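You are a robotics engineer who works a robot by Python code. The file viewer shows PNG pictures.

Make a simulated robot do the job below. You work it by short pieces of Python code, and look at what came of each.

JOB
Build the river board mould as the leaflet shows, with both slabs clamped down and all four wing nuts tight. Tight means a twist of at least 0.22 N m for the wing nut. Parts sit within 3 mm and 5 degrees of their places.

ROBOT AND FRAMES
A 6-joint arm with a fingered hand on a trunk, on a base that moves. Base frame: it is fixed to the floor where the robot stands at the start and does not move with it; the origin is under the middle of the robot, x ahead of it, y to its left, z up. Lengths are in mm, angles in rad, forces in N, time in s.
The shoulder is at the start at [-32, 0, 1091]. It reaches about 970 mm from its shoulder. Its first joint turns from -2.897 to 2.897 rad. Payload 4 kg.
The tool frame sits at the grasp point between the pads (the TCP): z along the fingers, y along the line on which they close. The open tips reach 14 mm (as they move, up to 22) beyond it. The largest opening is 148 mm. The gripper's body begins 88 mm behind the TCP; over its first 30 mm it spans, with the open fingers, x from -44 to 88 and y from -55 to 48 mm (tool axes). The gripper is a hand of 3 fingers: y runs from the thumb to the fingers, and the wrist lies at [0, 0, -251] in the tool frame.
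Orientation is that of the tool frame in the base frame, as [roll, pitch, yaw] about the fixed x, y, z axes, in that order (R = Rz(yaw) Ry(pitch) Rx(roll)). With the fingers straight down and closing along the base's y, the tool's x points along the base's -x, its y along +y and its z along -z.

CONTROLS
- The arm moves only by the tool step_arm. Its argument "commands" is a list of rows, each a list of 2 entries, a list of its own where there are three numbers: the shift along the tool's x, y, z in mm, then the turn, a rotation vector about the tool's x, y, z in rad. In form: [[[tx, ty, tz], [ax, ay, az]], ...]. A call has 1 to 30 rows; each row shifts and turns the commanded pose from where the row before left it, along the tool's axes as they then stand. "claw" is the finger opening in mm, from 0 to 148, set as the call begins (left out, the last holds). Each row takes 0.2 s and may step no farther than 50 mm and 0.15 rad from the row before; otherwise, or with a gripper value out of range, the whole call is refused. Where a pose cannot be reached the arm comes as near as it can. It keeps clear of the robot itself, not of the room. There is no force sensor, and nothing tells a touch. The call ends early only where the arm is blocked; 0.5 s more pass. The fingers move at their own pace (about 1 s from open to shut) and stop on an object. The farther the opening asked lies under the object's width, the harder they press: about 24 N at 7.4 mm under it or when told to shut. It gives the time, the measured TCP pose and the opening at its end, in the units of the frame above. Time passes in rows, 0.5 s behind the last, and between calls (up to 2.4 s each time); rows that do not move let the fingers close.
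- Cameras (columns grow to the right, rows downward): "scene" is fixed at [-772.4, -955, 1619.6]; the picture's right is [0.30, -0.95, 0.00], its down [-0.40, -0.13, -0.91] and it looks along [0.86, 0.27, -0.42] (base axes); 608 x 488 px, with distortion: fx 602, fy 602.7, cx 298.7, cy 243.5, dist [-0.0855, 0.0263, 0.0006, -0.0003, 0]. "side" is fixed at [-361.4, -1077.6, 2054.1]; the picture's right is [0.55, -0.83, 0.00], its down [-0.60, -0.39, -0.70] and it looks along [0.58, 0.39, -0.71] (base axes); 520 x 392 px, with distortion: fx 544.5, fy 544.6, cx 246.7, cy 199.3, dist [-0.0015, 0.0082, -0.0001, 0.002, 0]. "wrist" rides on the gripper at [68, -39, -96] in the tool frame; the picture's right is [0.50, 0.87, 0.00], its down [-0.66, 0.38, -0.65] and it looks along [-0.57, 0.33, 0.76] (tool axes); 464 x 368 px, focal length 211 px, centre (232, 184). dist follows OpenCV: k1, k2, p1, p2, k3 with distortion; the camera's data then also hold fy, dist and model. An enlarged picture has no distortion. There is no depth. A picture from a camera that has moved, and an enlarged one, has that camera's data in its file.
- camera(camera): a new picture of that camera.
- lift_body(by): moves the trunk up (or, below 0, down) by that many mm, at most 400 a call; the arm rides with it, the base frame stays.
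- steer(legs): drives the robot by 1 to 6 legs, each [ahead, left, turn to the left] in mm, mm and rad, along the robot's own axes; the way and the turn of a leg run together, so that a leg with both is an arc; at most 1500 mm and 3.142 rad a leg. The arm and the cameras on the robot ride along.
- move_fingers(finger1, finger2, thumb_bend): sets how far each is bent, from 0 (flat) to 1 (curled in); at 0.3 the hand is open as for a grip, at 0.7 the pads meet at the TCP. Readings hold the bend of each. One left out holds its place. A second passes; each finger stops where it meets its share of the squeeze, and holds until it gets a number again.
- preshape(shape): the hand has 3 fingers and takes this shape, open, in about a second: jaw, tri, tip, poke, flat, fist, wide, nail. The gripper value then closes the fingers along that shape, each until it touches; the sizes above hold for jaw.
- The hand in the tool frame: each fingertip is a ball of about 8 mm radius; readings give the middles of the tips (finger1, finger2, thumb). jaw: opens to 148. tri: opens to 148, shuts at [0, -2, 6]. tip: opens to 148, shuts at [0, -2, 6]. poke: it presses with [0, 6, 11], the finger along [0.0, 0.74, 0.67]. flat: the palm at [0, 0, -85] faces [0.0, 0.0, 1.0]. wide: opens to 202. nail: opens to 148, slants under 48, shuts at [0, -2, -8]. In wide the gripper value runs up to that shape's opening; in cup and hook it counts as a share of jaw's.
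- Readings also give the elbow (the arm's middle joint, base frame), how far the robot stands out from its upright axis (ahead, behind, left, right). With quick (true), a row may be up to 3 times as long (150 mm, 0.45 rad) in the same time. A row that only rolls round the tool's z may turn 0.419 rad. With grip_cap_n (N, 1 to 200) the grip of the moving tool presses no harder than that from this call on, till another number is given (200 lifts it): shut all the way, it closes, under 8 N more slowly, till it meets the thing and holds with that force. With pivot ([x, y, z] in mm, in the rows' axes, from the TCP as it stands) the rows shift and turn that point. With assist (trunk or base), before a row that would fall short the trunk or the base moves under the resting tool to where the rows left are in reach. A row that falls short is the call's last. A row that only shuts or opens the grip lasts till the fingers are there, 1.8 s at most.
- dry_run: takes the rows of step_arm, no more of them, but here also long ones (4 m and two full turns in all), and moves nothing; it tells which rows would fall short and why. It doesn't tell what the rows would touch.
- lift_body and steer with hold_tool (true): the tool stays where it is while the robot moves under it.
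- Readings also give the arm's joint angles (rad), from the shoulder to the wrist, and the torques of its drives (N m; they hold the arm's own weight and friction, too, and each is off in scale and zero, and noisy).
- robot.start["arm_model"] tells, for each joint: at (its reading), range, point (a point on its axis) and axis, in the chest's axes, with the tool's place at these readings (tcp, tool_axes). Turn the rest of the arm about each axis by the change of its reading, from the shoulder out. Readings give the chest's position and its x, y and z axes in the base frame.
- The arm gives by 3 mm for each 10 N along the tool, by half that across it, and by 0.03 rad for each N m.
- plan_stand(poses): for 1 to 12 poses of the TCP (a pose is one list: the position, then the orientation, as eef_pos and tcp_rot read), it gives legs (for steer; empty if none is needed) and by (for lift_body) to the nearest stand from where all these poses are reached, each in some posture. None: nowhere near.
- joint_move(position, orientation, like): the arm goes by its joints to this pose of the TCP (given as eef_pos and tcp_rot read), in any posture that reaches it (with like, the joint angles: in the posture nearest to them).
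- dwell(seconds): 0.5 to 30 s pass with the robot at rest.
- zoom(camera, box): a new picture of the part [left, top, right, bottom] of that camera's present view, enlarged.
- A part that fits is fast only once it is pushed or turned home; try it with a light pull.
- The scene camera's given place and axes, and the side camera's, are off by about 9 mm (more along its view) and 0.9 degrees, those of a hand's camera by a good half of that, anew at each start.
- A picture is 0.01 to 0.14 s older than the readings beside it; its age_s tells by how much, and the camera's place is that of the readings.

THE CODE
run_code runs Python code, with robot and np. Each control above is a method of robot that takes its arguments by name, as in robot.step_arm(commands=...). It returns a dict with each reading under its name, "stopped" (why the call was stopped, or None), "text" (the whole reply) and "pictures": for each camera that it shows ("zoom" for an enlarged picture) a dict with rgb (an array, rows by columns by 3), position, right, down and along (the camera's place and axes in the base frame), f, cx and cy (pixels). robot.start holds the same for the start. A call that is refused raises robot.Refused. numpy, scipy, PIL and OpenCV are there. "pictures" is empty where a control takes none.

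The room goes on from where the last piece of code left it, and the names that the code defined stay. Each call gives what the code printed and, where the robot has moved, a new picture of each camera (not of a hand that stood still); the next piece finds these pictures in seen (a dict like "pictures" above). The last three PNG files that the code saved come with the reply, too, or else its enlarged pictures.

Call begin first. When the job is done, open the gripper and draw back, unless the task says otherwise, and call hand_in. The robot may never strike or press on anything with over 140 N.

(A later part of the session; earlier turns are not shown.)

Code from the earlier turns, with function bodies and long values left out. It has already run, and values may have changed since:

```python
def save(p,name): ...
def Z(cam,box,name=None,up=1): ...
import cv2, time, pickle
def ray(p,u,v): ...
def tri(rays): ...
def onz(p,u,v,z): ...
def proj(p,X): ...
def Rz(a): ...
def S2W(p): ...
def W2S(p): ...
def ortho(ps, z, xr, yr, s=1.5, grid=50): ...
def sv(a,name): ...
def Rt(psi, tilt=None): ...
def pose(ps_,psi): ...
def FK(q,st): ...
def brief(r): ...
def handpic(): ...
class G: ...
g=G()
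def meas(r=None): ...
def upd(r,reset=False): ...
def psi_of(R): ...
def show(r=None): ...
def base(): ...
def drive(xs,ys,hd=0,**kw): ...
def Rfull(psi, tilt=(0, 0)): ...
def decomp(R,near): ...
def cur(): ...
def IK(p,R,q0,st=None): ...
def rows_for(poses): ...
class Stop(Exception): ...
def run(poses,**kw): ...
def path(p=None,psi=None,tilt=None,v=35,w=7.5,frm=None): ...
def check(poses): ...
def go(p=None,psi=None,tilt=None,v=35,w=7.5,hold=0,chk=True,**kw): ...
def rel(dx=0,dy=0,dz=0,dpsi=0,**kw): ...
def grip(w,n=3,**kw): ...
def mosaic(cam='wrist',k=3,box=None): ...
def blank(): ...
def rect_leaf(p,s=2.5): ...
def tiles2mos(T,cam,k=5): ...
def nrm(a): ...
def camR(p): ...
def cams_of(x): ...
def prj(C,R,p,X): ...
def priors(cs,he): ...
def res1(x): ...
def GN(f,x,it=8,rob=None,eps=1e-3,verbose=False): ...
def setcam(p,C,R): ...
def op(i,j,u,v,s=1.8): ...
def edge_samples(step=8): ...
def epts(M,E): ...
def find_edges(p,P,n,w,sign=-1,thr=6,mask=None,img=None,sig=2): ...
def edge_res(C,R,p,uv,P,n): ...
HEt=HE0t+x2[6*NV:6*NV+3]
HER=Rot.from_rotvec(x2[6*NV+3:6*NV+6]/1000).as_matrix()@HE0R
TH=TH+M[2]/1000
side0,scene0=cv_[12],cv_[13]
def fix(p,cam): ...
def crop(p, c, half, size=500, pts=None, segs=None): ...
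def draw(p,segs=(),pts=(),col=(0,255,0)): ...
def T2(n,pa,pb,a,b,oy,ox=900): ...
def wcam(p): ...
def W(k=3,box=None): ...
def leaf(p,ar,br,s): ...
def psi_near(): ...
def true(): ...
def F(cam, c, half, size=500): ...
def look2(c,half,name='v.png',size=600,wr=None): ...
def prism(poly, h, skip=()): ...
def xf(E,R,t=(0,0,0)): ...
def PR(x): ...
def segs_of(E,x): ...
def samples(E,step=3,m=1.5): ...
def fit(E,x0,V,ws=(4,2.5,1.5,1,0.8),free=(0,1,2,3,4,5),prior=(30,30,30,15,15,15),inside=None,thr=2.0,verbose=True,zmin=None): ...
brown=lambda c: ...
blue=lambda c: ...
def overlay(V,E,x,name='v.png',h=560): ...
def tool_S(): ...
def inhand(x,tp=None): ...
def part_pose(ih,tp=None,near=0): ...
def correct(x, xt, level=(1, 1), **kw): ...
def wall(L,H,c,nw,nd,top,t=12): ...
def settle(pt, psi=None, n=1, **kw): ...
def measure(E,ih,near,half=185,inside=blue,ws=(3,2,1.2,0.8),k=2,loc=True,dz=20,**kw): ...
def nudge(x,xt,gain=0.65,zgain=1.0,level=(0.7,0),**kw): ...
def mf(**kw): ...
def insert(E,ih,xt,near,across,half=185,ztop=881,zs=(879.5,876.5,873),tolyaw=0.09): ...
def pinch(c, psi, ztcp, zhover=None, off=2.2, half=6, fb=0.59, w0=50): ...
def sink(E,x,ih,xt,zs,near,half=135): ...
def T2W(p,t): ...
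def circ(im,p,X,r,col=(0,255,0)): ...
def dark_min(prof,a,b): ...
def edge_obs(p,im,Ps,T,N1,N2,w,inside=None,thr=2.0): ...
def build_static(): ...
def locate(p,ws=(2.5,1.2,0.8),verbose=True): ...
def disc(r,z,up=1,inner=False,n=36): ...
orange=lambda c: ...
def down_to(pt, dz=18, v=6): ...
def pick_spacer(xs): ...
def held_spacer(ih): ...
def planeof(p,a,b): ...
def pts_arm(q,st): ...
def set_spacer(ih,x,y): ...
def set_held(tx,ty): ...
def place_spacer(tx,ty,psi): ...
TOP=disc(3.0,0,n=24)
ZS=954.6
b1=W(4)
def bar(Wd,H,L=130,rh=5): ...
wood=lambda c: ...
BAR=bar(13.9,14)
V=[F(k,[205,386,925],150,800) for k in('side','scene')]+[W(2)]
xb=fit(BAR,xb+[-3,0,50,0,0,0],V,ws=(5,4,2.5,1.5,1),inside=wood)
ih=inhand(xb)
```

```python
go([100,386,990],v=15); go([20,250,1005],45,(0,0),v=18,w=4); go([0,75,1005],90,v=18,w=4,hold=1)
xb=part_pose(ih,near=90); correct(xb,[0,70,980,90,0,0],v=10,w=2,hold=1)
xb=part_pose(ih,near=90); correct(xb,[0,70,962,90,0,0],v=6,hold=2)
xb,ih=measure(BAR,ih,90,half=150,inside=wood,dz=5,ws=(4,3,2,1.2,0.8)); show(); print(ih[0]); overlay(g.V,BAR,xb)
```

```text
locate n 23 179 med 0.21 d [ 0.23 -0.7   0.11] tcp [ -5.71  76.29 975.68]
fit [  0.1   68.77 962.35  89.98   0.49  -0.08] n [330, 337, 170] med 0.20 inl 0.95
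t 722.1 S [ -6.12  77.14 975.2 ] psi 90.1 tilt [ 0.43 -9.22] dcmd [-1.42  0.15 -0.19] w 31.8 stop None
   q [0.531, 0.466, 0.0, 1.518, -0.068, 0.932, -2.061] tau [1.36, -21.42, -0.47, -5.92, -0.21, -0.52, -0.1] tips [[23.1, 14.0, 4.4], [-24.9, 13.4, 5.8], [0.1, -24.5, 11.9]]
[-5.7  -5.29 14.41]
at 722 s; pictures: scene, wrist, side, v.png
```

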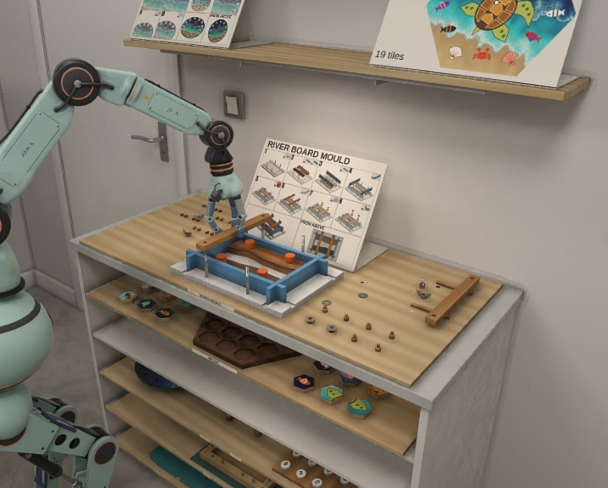

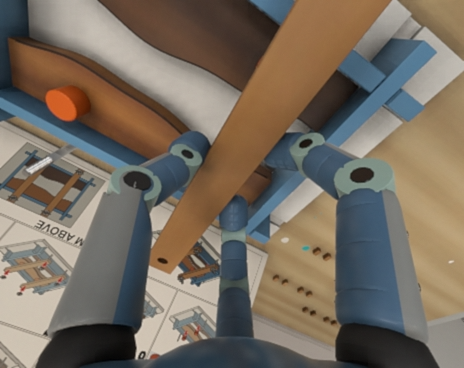

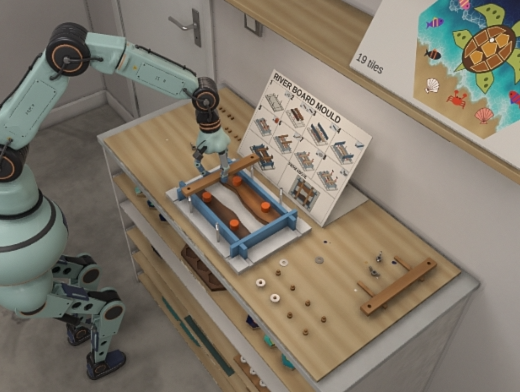

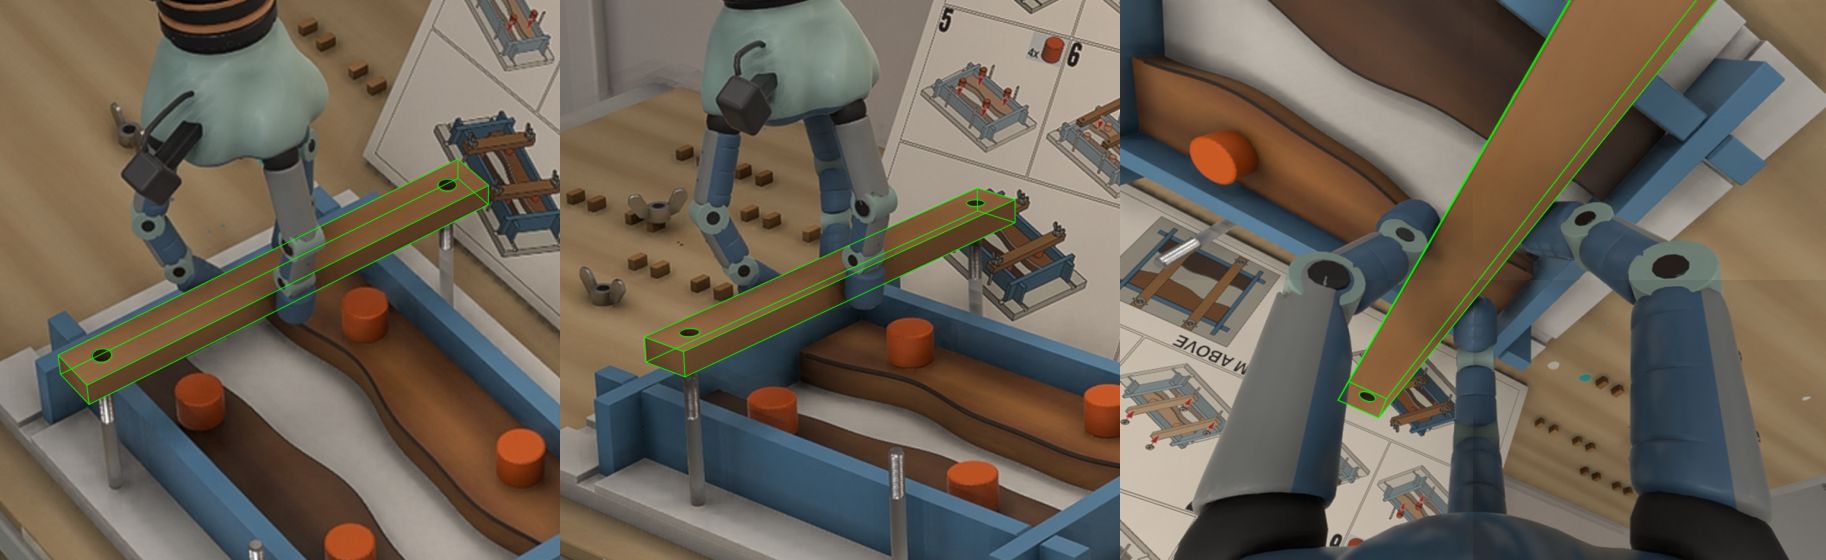

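```python
def sink_bar(x,ih,xt,zs):
    xt=np.array(xt,float)
    for z in zs:
        xt[2]=z; nudge(x,xt,gain=0.65,v=2 if x[2]-z<8 else 3.5,hold=2,level=(0.7,0.3))
        x,ih=measure(BAR,ih,90,half=150,inside=wood,dz=5,ws=(3,2,1.2,0.8))
        if x[2]>z+1.8 or abs(x[4])>1.2: print('held up at',x); break
    return x,ih
xb,ih=sink_bar(xb,ih,[0,70,0,90,0,0],(957.5,951,938,923,919.3)); show(); overlay(g.V,BAR,xb)
```

```text
locate n 22 178 med 0.22 d [ 0.16 -0.01 -0.28] tcp [ -6.26  77.13 971.47]
fit [ -0.39  69.73 958.13  89.94   0.11  -0.44] n [337, 337, 170] med 0.21 inl 0.95
locate n 20 159 med 0.24 d [-0.4  -0.08  0.33] tcp [ -5.96  76.85 963.47]
fit [ -0.1   69.47 950.17  89.97   0.11  -0.52] n [337, 335, 169] med 0.20 inl 0.96
locate n 17 174 med 0.25 d [1.13 0.38 0.24] tcp [ -6.45  77.31 951.12]
fit [ -0.52  69.83 937.86  89.98  -0.13  -0.25] n [338, 328, 166] med 0.19 inl 0.95
locate n 13 159 med 0.22 d [-0.82 -0.16 -0.03] tcp [ -5.34  77.5  936.67]
fit [  0.5   70.09 923.44  89.97  -0.15  -0.39] n [327, 318, 158] med 0.18 inl 0.95
locate n 13 159 med 0.18 d [-0.32  0.81 -0.23] tcp [ -5.28  77.51 932.86]
fit [  0.52  69.99 919.94  89.97   0.03  -0.41] n [320, 313, 157] med 0.17 inl 0.97
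t 728.4 S [ -4.63  77.13 933.3 ] psi 90.2 tilt [ 0.67 -9.55] dcmd [-0.11 -1.33  1.17] w 31.8 stop None
   q [0.522, 0.517, 0.0, 1.566, -0.082, 0.829, -2.035] tau [1.45, -20.39, -0.42, -4.84, -0.08, -0.42, -0.15] tips [[23.1, 14.0, 4.4], [-24.9, 13.4, 5.8], [0.1, -24.5, 11.9]]
at 728 s; pictures: scene, wrist, side, v.png
```

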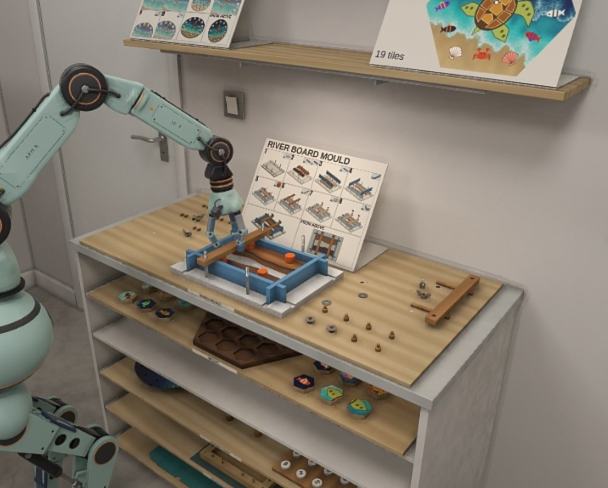

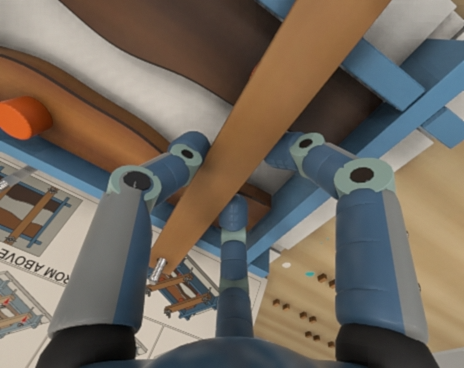

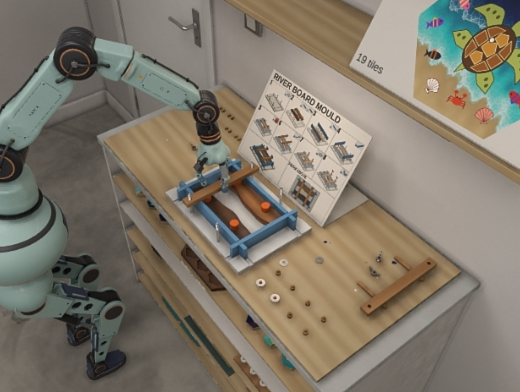

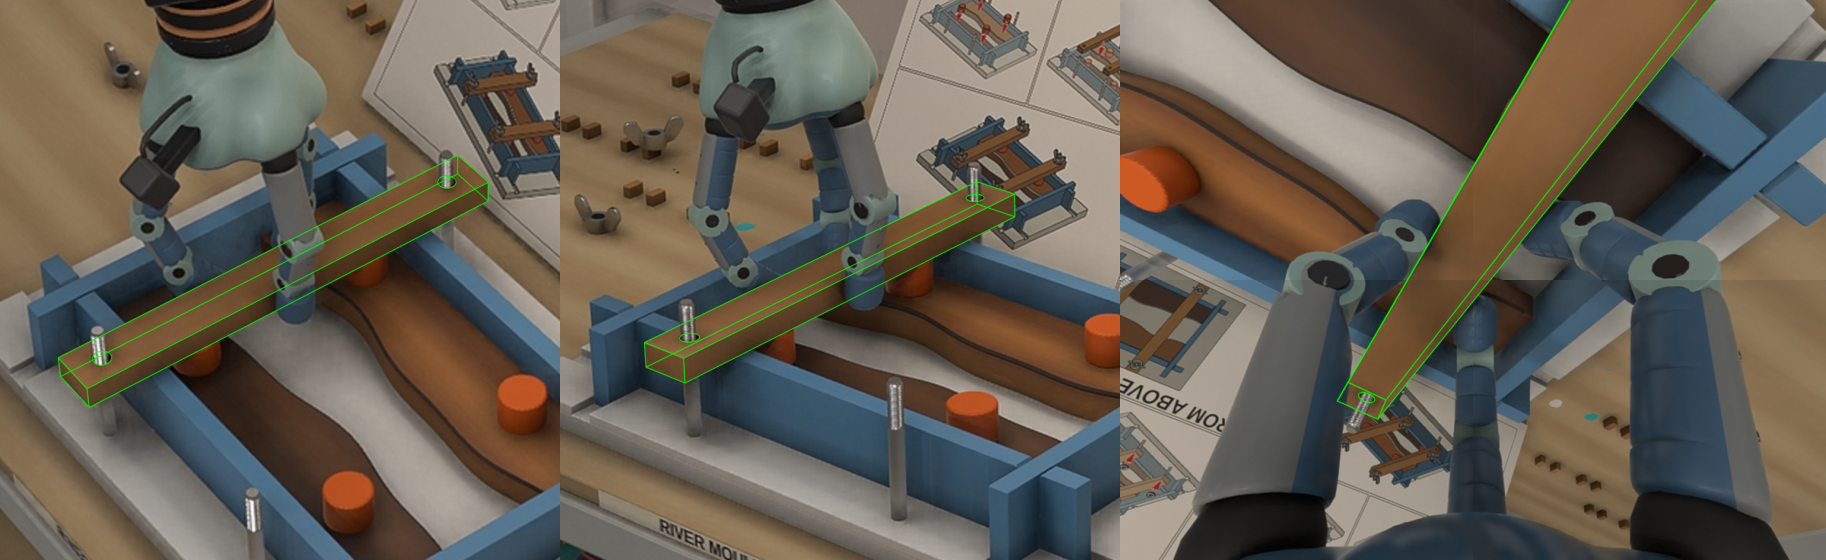

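```python
grip(64,5); show(); rel(dz=40,v=7); go([-30,70,1010],60,(0,0),claw=100,hold=1)
V=[F(k,[0,70,925],150,800) for k in('side','scene')]; xbL=fit(BAR,[0,70,919.7,90,0,0],V,ws=(2,1.2,0.8),inside=wood)
go([-60,300,1010],60); drive(-470,-380,0); drive(-462,-400,0)
go([150,-470,975],90,(0,0),claw=100,hold=2); b2=W(3)
xb=fit(BAR,[179,-477.5,870,90,0,0],[b2,side0,scene0],ws=(4,3,2,1,0.8),inside=wood); overlay([b2],BAR,xb)
```

```text
t 730.8 S [ -4.63  77.13 932.8 ] psi 90.2 tilt [ 0.56 -9.55] dcmd [-0.11 -1.33  0.67] w 65.2 stop None
   q [0.522, 0.518, 0.0, 1.566, -0.082, 0.827, -2.035] tau [1.6, -21.06, -0.37, -5.55, -0.15, -0.42, -0.14] tips [[35.3, 20.1, 5.9], [-34.8, 19.5, 6.3], [-1.0, -40.0, 5.8]]
fit [  0.66  70.2  919.72  90.23   0.    -0.32] n [341, 351] med 0.16 inl 0.98
base [-472.58 -371.98   -0.39] None [484.0, 297.0, 363.0, 260.0]
base [-462.56 -401.     -0.62] None [484.0, 297.0, 362.0, 260.0]
fit [ 180.61 -477.26  868.77   90.05    0.13    0.69] n [270, 371, 369] med 0.54 inl 0.75
at 746 s; pictures: scene, wrist, side, v.png
```

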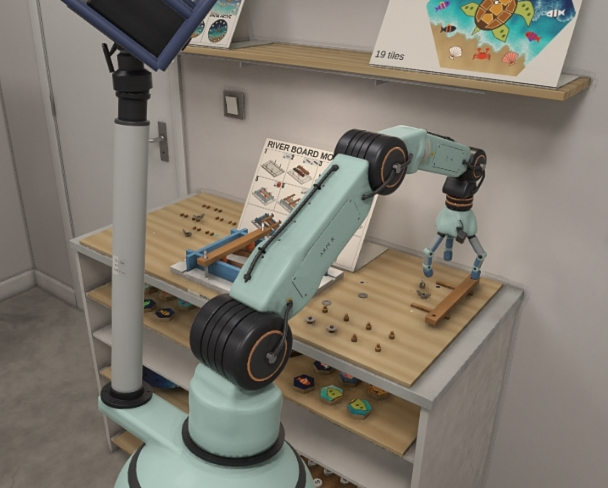

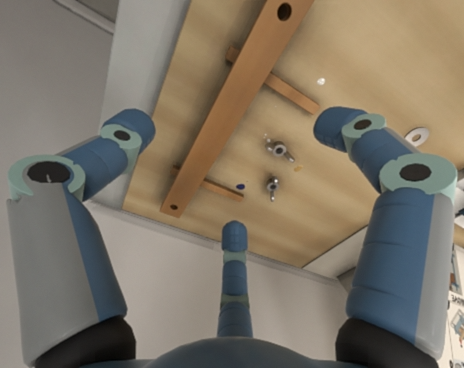

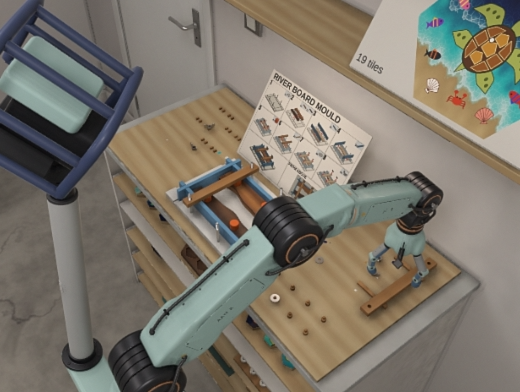

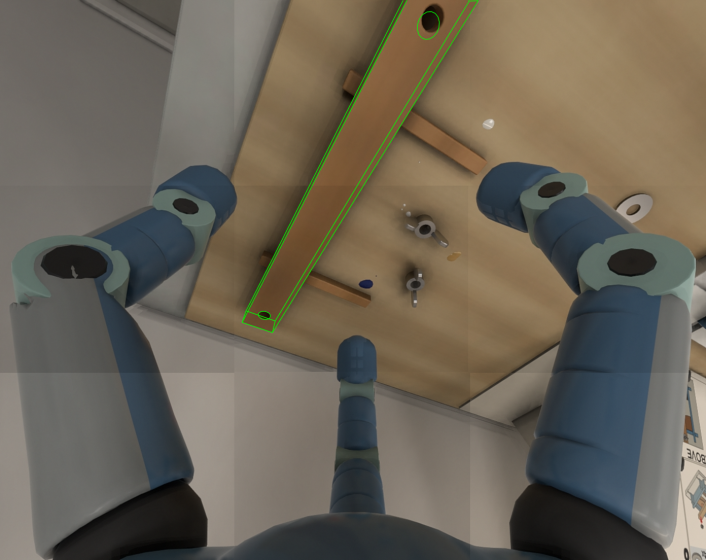

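```python
go([179,-469.8,935],90,claw=56,hold=1); p=down_to([179,-469.8,881.5],dz=26)
rel(0,0.8*(-471.6-p[1]),0.6*(881.5-p[2]),v=2,hold=1); print(true())
mf(finger1=0.59,finger2=0.59,thumb_bend=0.665); upd(robot.dwell(seconds=1)); show()
rel(dz=10,v=4,hold=1); rel(dz=40,v=8,hold=2); show()
V=[F(k,[179,-477,925],150,800) for k in('side','scene')]+[W(2)]
xb=fit(BAR,[179,-477,919,90,0,-3],V,ws=(5,4,2.5,1.5,1),inside=wood); ih=inhand(xb); print(ih[0]); overlay(V,BAR,xb)
```

```text
down [ 179.96 -470.88  882.55] err [ 0.96 -1.08  1.05]
(array([ 180.02, -470.91,  882.35]), np.float64(90.03937363594184), array([-0.26, -0.02]))
bend [0.58, 0.58, 0.65] [[24.4, 17.8, 7.0], [-24.4, 17.7, 5.9], [-0.4, -21.0, 8.3]] None
t 752.4 S [ 179.14 -471.09  880.5 ] psi 90.0 tilt [-0.34 -0.03] dcmd [ 0.02  0.69 -2.61] w 30.6 stop None
   q [0.094, 0.901, 0.0, 0.922, 0.016, 1.164, -1.682] tau [0.38, -26.74, -0.34, -6.21, 0.0, -0.41, -0.12] tips [[23.5, 17.6, 6.4], [-24.9, 17.4, 5.6], [0.5, -20.6, 7.1]]
t 754.7 S [ 179.26 -472.63  931.1 ] psi 90.0 tilt [-0.34 -0.03] dcmd [ 0.14 -0.86 -2.01] w 30.6 stop None
   q [0.098, 0.846, 0.0, 0.881, 0.016, 1.257, -1.682] tau [0.61, -26.18, -0.27, -6.68, 0.01, -0.22, -0.19] tips [[23.5, 17.6, 6.4], [-24.9, 17.4, 5.6], [0.5, -20.6, 7.1]]
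fit [ 179.28 -474.89  921.06   89.67   -0.77    1.51] n [297, 276, 252] med 0.55 inl 0.72
[-0.15 -2.23 10.54]
at 755 s; pictures: scene, wrist, side, v.png
```

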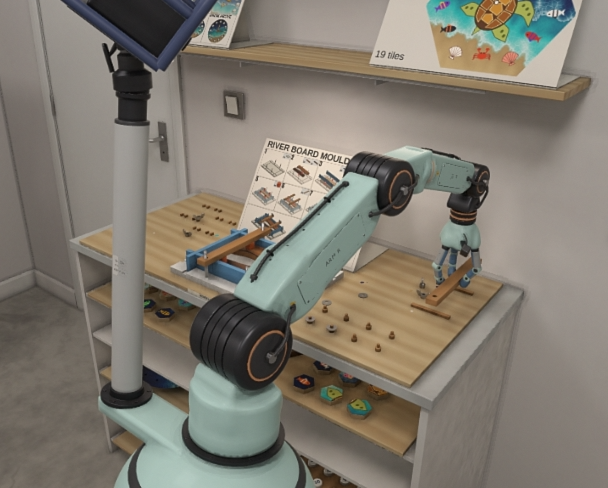

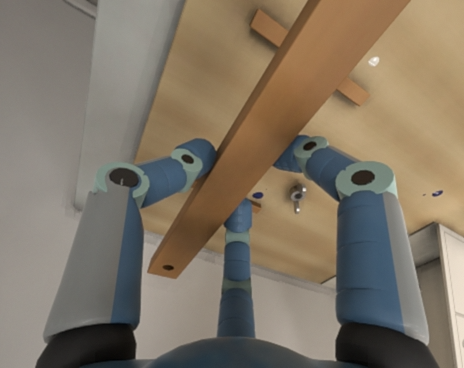

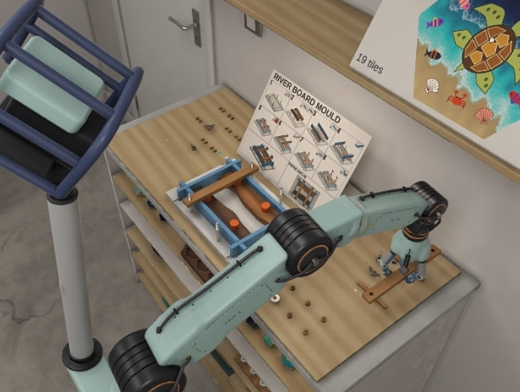

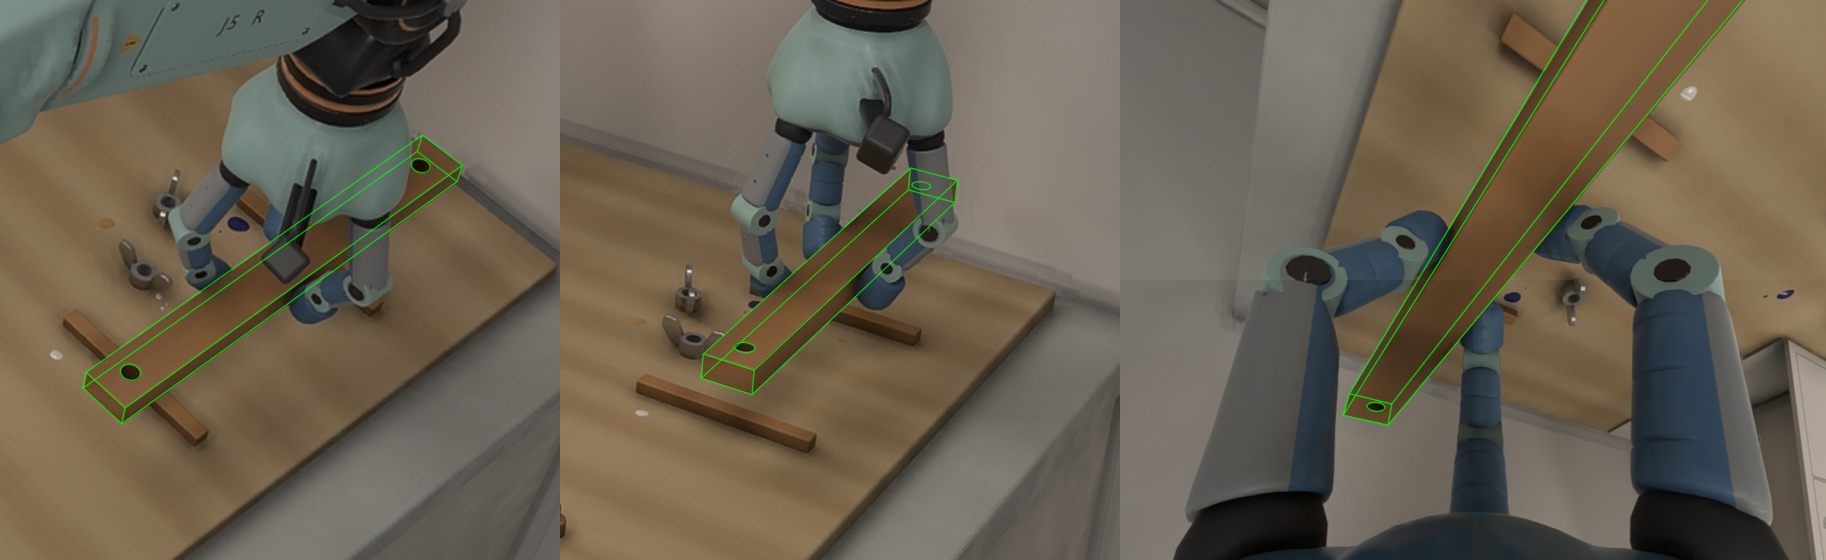

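```python
go([120,-470,985],v=15); go([0,-420,1005],v=18,hold=1)
drive(-480,-70,0); show()
go([0,-68,1005],90.3,(0,0),v=18,hold=1)
xb=part_pose(ih,near=90); correct(xb,[0,-70,975,90,0,0],v=10,w=2,hold=2)
xb,ih=measure(BAR,ih,90,half=150,inside=wood,dz=5,ws=(5,4,3,2,1.2,0.8)); print(ih[0])
nudge(xb,[0,-70,961,90,0,0],gain=0.85,level=(0.9,0.9),v=4,hold=2)
xb,ih=measure(BAR,ih,90,half=150,inside=wood,dz=5); show(); overlay(g.V,BAR,xb)
```

```text
base [-480.37  -71.69    0.06] None [525.0, 297.0, 363.0, 260.0]
t 762.5 S [ -15.44  -83.29 1003.3 ] psi 90.7 tilt [-0.11 -0.04] dcmd [0. 0. 0.] w 30.3 stop None
   q [0.024, 0.253, 0.0, 1.74, 0.003, 0.988, -1.607] tau [0.05, -17.61, -0.37, -5.86, -0.05, -0.32, -0.11] tips [[23.5, 17.6, 6.4], [-24.9, 17.4, 5.6], [0.5, -20.6, 7.1]]
locate n 28 190 med 0.23 d [-0.29  0.01 -0.18] tcp [  0.03 -68.93 984.74]
fit [  0.76 -70.27 973.78  90.24  -0.17  -2.14] n [309, 322, 252] med 0.24 inl 0.96
[-0.87 -1.64 10.91]
locate n 27 171 med 0.20 d [-0.23 -0.5  -0.55] tcp [ -0.22 -68.35 973.  ]
fit [  0.23 -70.09 962.31  90.19   0.06  -0.46] n [316, 325, 253] med 0.19 inl 0.96
t 765.7 S [ -0.71 -67.43 972.9 ] psi 90.7 tilt [-1.03 -0.05] dcmd [-0.78  1.95  1.36] w 30.3 stop None
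   q [-0.007, 0.34, 0.0, 1.7, -0.003, 0.958, -1.569] tau [0.32, -19.47, -0.42, -5.49, 0.03, -0.34, -0.17] tips [[23.5, 17.6, 6.4], [-24.9, 17.4, 5.6], [0.5, -20.6, 7.1]]
at 766 s; pictures: scene, wrist, side, v.png
```

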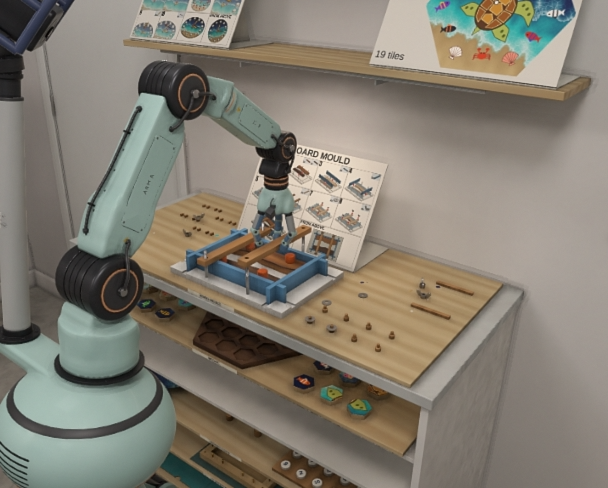

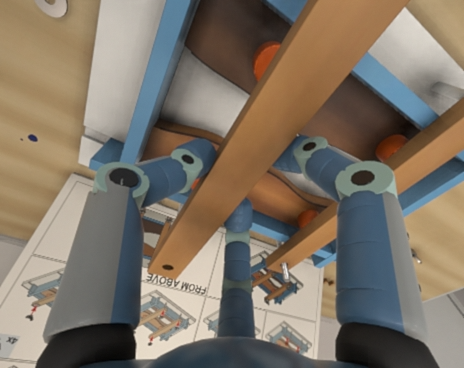

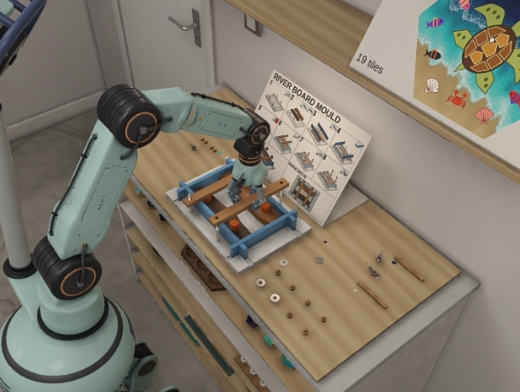

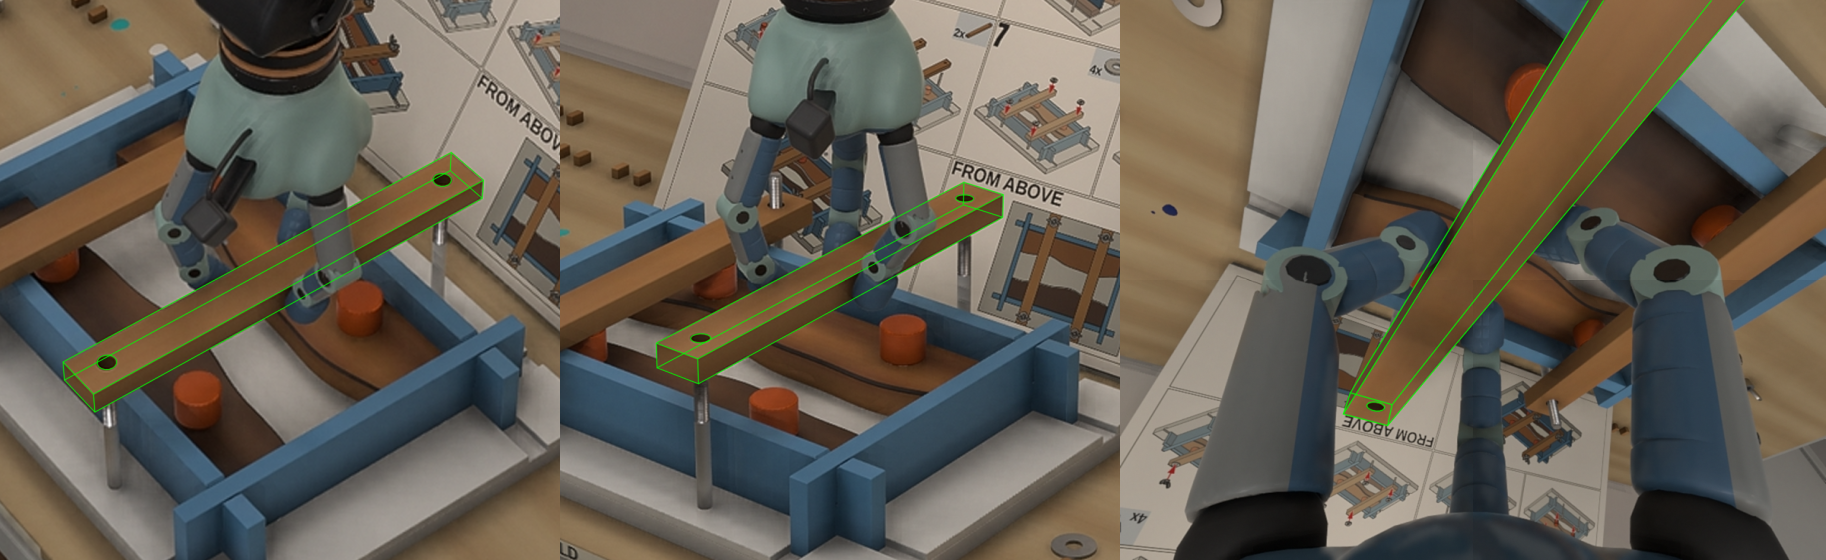

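```python
xb,ih=sink_bar(xb,ih,[0,-70,0,90,0,0],(957.5,951,938,923,919.3)); show()
if xb[2]<921:
    grip(64,5); rel(dz=40,v=7); go([-30,-70,1010],60,(0,0),claw=100,hold=1)
    V=[F(k,[0,0,925],190,900) for k in('side','scene')]; xbR=fit(BAR,[0,-70,919.7,90,0,0],V,ws=(2,1.2,0.8),inside=wood); overlay(V,BAR,xbR,h=700)
```

```text
locate n 26 165 med 0.24 d [-0.44 -0.85 -0.51] tcp [ -0.07 -68.31 968.26]
fit [  0.5  -69.99 957.46  90.19   0.02  -0.51] n [317, 326, 252] med 0.21 inl 0.97
locate n 23 158 med 0.24 d [0.65 0.35 0.67] tcp [ -1.01 -68.7  961.49]
fit [ -0.52 -70.51 950.79  89.73  -0.28  -0.01] n [330, 323, 254] med 0.19 inl 0.96
locate n 21 149 med 0.28 d [ 0.32 -0.65 -0.21] tcp [ -0.63 -68.59 948.98]
fit [ -0.3  -70.49 938.38  89.76   0.11   0.26] n [331, 321, 250] med 0.19 inl 0.97
locate n 18 152 med 0.30 d [-0.14  0.51  0.36] tcp [ -0.65 -68.75 932.82]
fit [ -0.02 -70.57 922.01  90.1    0.07   0.17] n [311, 304, 230] med 0.23 inl 0.96
locate n 17 148 med 0.25 d [-0.32 -0.08 -0.15] tcp [ -1.23 -68.06 930.23]
fit [ -0.78 -70.01 919.76  90.17   0.01   0.15] n [306, 299, 232] med 0.25 inl 0.96
t 771.8 S [ -0.95 -67.94 929.5 ] psi 90.6 tilt [-1.02 -0.85] dcmd [-1.1   0.34  0.1 ] w 30.2 stop None
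   q [-0.014, 0.4, 0.0, 1.74, -0.021, 0.859, -1.552] tau [0.14, -19.87, -0.27, -5.09, 0.0, -0.26, -0.16] tips [[23.5, 17.6, 6.4], [-23.8, 16.6, 6.0], [0.5, -20.6, 7.1]]
fit [ -1.12 -70.83 919.99  90.21   0.04   0.28] n [330, 347] med 0.18 inl 0.98
at 777 s; pictures: scene, wrist, side, v.png
```

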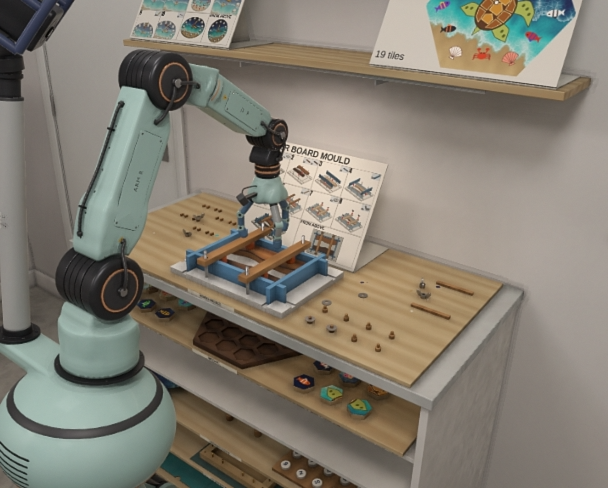

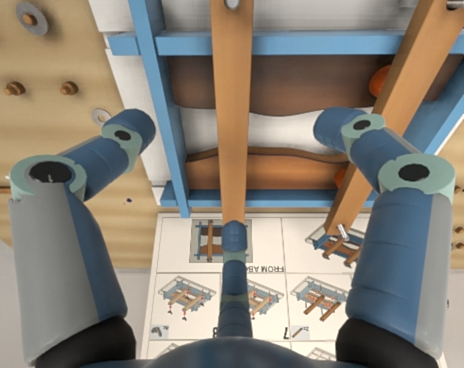

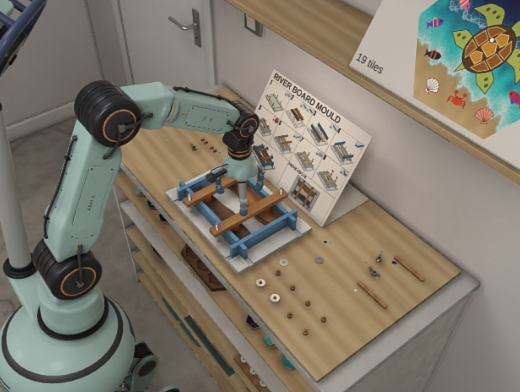

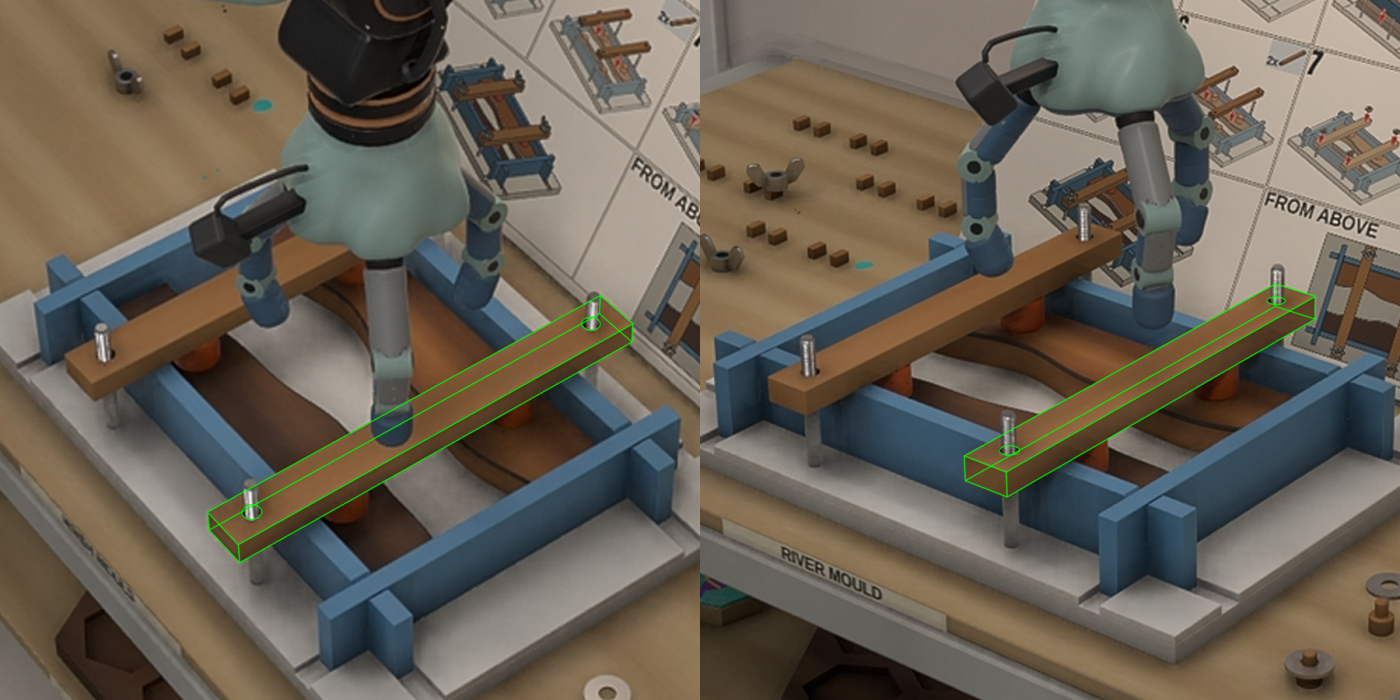

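```python
go([-100,-249,1000],30,claw=100); go([-101,-249,920],30,v=20,hold=2); wa=W(6,(180,70,290,190))
go([-101,-249,920],120,hold=2); wb=W(6,(180,70,290,190))
def washer(ro=12,ri=4.5,h=2): return disc(ro,h)+disc(ro,0,-1)+disc(ri,h,inner=True,n=24)
V=[wa,wb,side0,scene0]
for ro in(11.5,12,12.5):
    print(ro,end=' '); xa=fit(disc(ro,2)+disc(ro,0,-1),[-101,-249,871.5,0,0,0],V,ws=(2,1.2,0.8),free=(0,1,2))
WS=washer()
sv(np.hstack([draw(crop(v,[-101,-249,872],20,450),segs_of(WS,xa)) for v in V]),'v.png')
```

```text
11.5 fit [-100.97 -249.12  870.39    0.      0.      0.  ] n [44, 47, 52, 53] med 0.78 inl 0.59
12 fit [-100.81 -249.47  870.68    0.      0.      0.  ] n [50, 50, 52, 53] med 0.45 inl 0.78
12.5 fit [-100.74 -248.93  870.56    0.      0.      0.  ] n [49, 50, 52, 53] med 1.13 inl 0.45
at 783 s; pictures: scene, wrist, side, v.png
```

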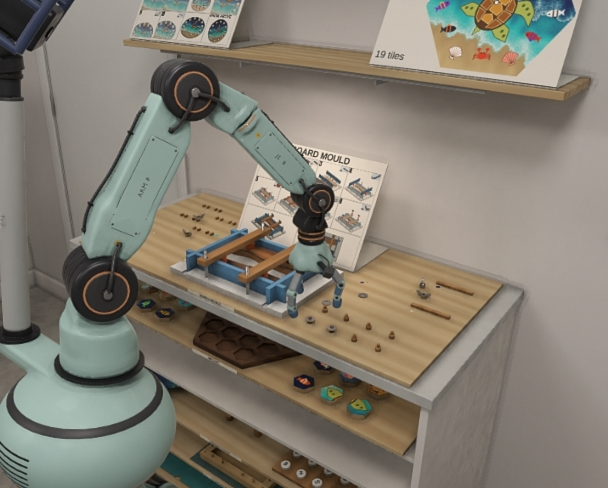

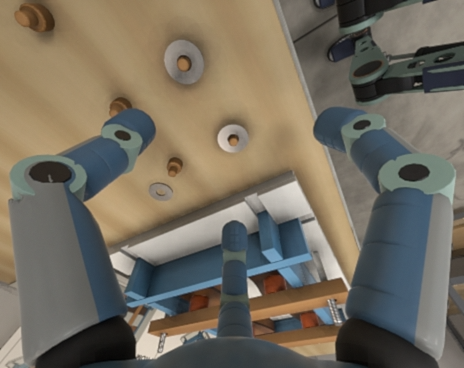

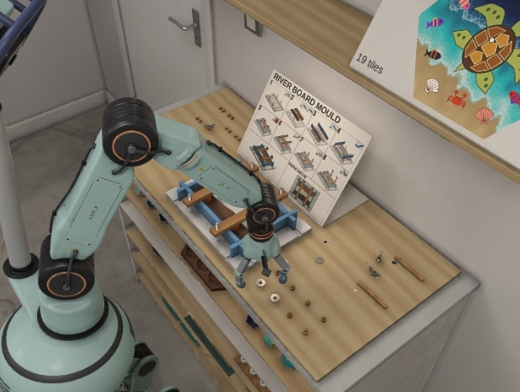

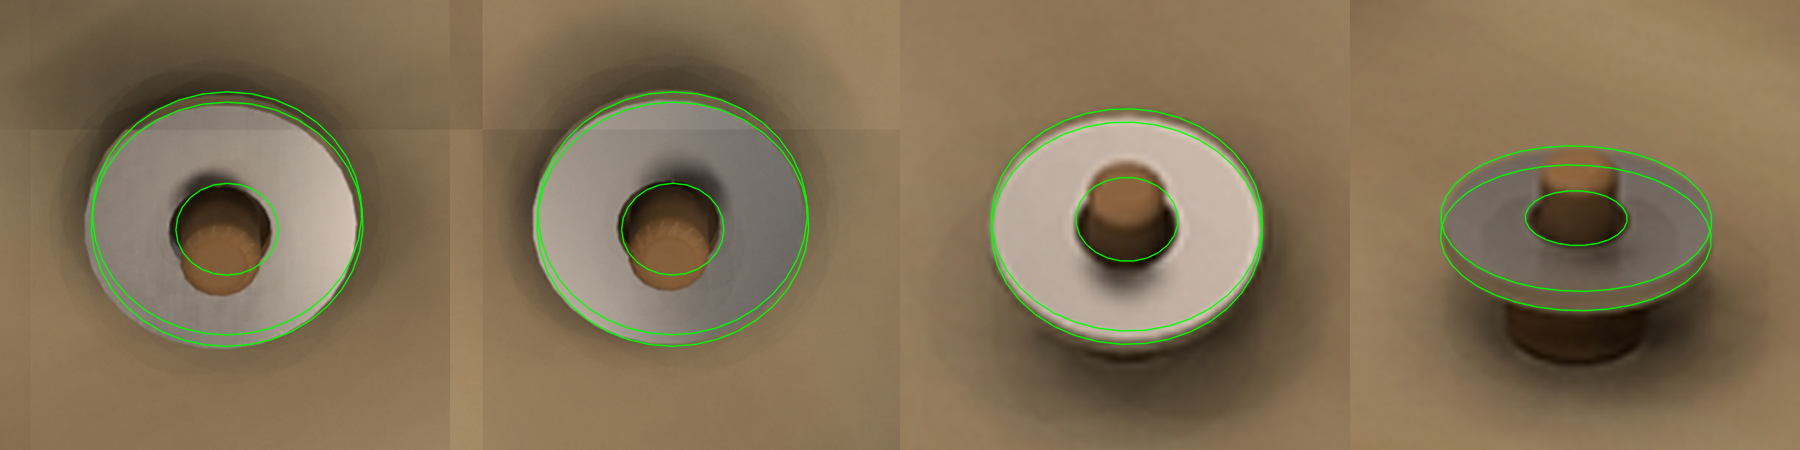

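```python
def wview(c,half=22,k=6):
    # sharp wrist picture round the shelf-frame point c
    p,R=meas(); q=dict(position=p+R@HEt,f=211.3,cx=232,cy=184); Rc=R@HER; q.update(right=Rc[:,0],down=Rc[:,1],along=Rc[:,2])
    u=proj(q,S2W(c)); h=half*211.3/((S2W(c)-q['position'])@q['along'])
    hh=max(h,184/k); hw=hh*464/368; u=[np.clip(u[0],hw,464-hw),np.clip(u[1],hh,368-hh)]
    z=Z('wrist',[u[0]-hw,u[1]-hh,u[0]+hw,u[1]+hh]); z['rgb']=np.ascontiguousarray(z['rgb']).astype(np.uint8); return wcam(z)
grip(37,3); p=down_to([-101,-249.3,877.4],dz=16,v=4); show()
w=wview([-101,-249,872]); x=fit(WS,[-101,-249.3,870,0,0,0],[w],ws=(2,1.2,0.8),free=(0,1,2)); print('in hand',inhand(x,(W2S(w['tp']),Rz(TH).T@w['tR']))[0])
sv(np.hstack([draw(crop(w,[-101,-249,872],25,500),segs_of(WS,x)),F('scene',[-101,-249,875],35)['rgb'],F('side',[-101,-249,875],35)['rgb']]),'v.png')
```

```text
down [ -99.62 -250.12  878.4 ] err [ 1.38 -0.82  1.  ]
t 787.7 S [-100.14 -249.33  878.6 ] psi 120.1 tilt [-0.    0.24] dcmd [-0.07 -0.12  1.48] w 36.4 stop None
   q [0.422, 0.377, 0.0, 2.014, 0.12, 0.609, -2.611] tau [1.28, -17.74, -0.41, -3.76, 0.05, -0.43, -0.15] tips [[23.0, 12.5, 6.5], [-23.0, 13.0, 5.8], [0.8, -27.1, 6.5]]
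fit [-100.44 -249.87  871.74    0.      0.      0.  ] n [72] med 0.10 inl 0.92
in hand [0.6  0.61 6.66]
at 788 s; pictures: scene, wrist, side, v.png
```

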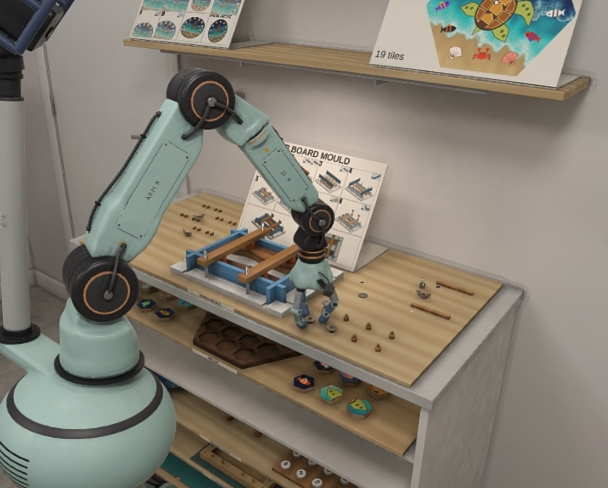

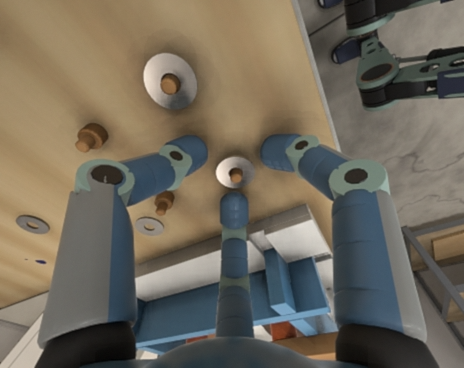

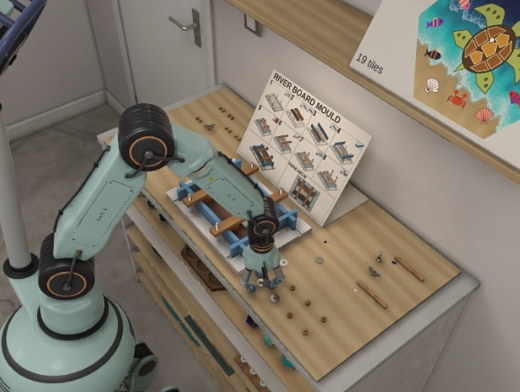

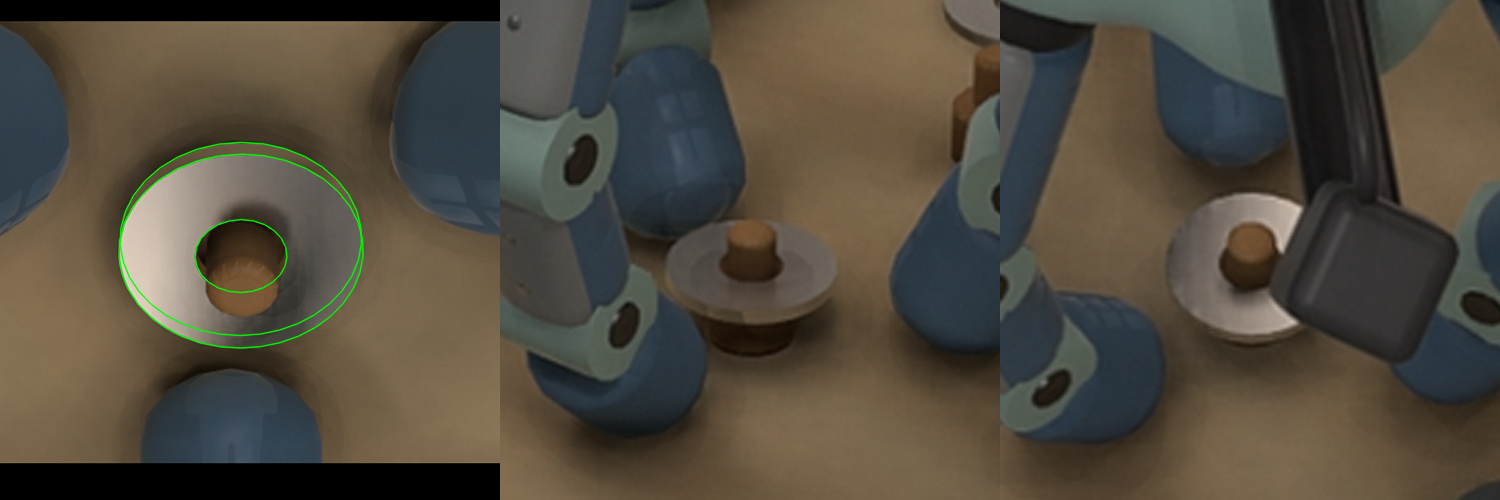

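```python
rel(dz=-0.7,hold=1); grip(0,6,grip_cap_n=5); show()
rel(dz=10,v=3); rel(dz=25,v=8,hold=1); show()
def held_washer(z0=7,loc=False,name='v.png',guess=None):
    p,R=meas(); w=wview(W2S(p+R@np.array([0,0,z0])),26); tp=(W2S(w['tp']),Rz(TH).T@w['tR'])
    x0=part_pose(guess,tp) if guess else np.r_[tp[0]+tp[1]@np.array([0,0,z0]),0,0,0]
    x=fit(WS,x0,[w],ws=(3,2,1.2,0.8,0.6),free=(0,1,2,4,5),prior=(3,3,3,1,8,8)); ih=inhand(x,tp); print('in hand',ih[0])
    if name: sv(np.hstack([draw(crop(w,x[:3],25,500),segs_of(WS,x)),draw(F('scene',x[:3],35),segs_of(WS,x))]),name)
    return ih
ih=held_washer()
```

```text
t 790.4 S [-100.8  -249.88  877.  ] psi 120.1 tilt [-0.    0.24] dcmd [-0.72 -0.67  0.58] w 19.0 stop None
   q [0.419, 0.379, 0.0, 2.014, 0.119, 0.606, -2.608] tau [0.76, -16.62, -0.42, -3.77, 0.02, -0.45, -0.14] tips [[15.6, 8.9, 5.3], [-13.9, 8.3, 6.5], [-0.6, -17.1, 6.1]]
t 792.8 S [-100.96 -248.24  913.3 ] psi 120.1 tilt [0.1  0.29] dcmd [-0.88  0.97  1.88] w 19.7 stop None
   q [0.424, 0.307, 0.0, 2.0, 0.108, 0.691, -2.599] tau [0.91, -16.5, -0.26, -4.7, -0.04, -0.25, -0.13] tips [[15.2, 7.8, 6.3], [-13.9, 8.3, 6.5], [-0.6, -17.1, 6.1]]
fit [-100.28 -248.92  907.01    0.      0.05   -0.85] n [68] med 0.17 inl 0.90
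in hand [ 0.2  -0.07  6.19]
at 793 s; pictures: scene, wrist, side, v.png
```

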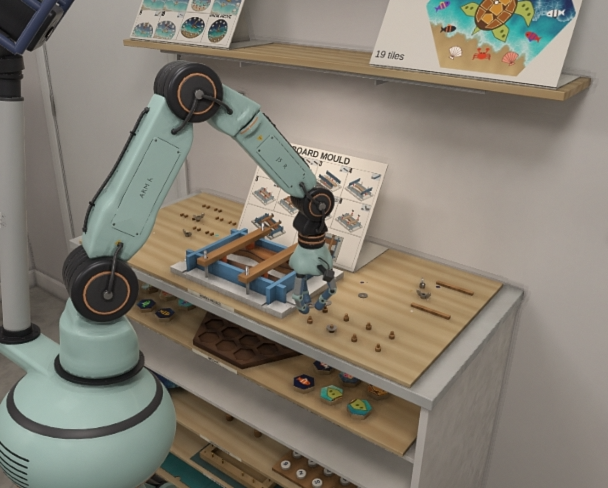

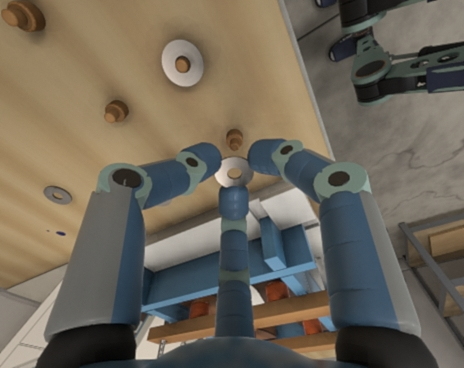

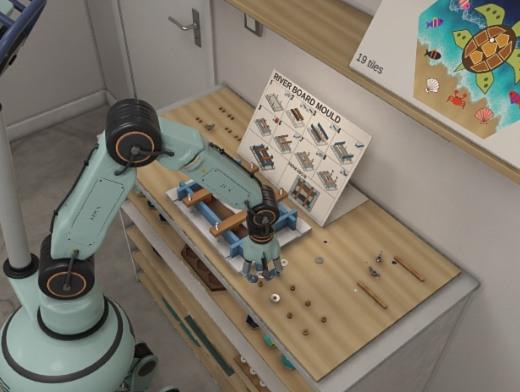

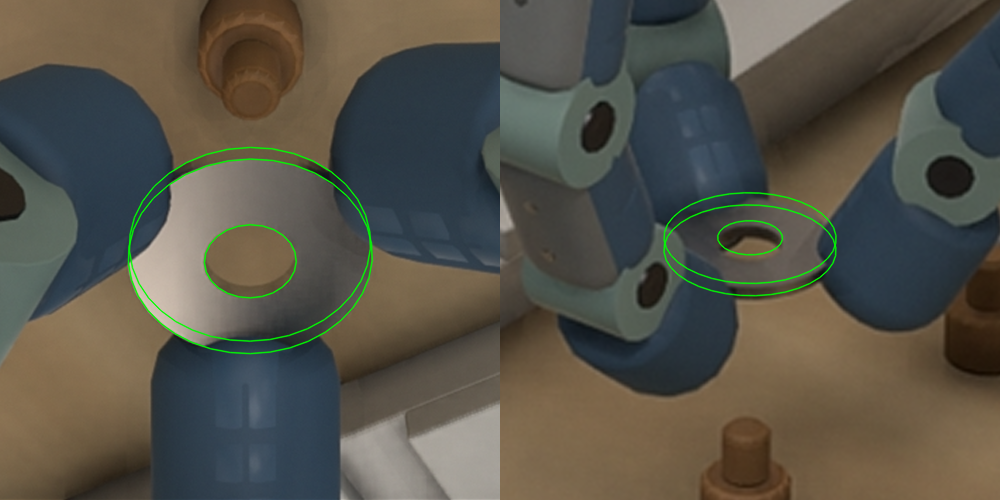

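```python
def meas_part(E,ih,half=30,near=0,free=(0,1,2,4,5),ws=(2,1.2,0.8,0.6),dz=0,prior=(1.5,1.5,1.5,3,4,4),cams=('side','scene')):
    wl=locate(W(2),verbose=False); tp=(W2S(wl['tp']),Rz(TH).T@wl['tR']); x0=part_pose(ih,tp,near); c=x0[:3]+[0,0,dz]
    w=setcam(wview(c,half),wl['position'],camR(wl)); w.update(tp=wl['tp'],tR=wl['tR'])
    V=[w]+[F(k,c,half,400) for k in cams]; x=fit(E,x0,V,ws=ws,free=free,prior=prior); g.V=[crop(w,c,half,400)]+V[1:]; g.tp=tp
    return x,inhand(x,tp)
def stud_segs(c): return segs_of(TOP,np.r_[c[0],c[1],ZS,0,0,0])
def view3(E,x,c=None,name='v.png'): sv(np.hstack([cv2.resize(draw(p,segs_of(E,x)+(stud_segs(c) if c is not None else [])),(500,500),interpolation=cv2.INTER_CUBIC) for p in g.V]),name)
c=np.array([112,70.])
go([None,None,995],v=15); go([*c,995],-11,(0,0),v=25); go([*c,ZS+14],v=8,hold=1)
x,ih=meas_part(WS,ih); print(ih[0]); view3(WS,x,c)
```

```text
fit [ 112.24   72.06  962.26 -131.01   -1.9    -1.74] n [70, 60, 50] med 0.30 inl 0.87
[0.47 0.   6.13]
at 800 s; pictures: scene, wrist, side, v.png
```

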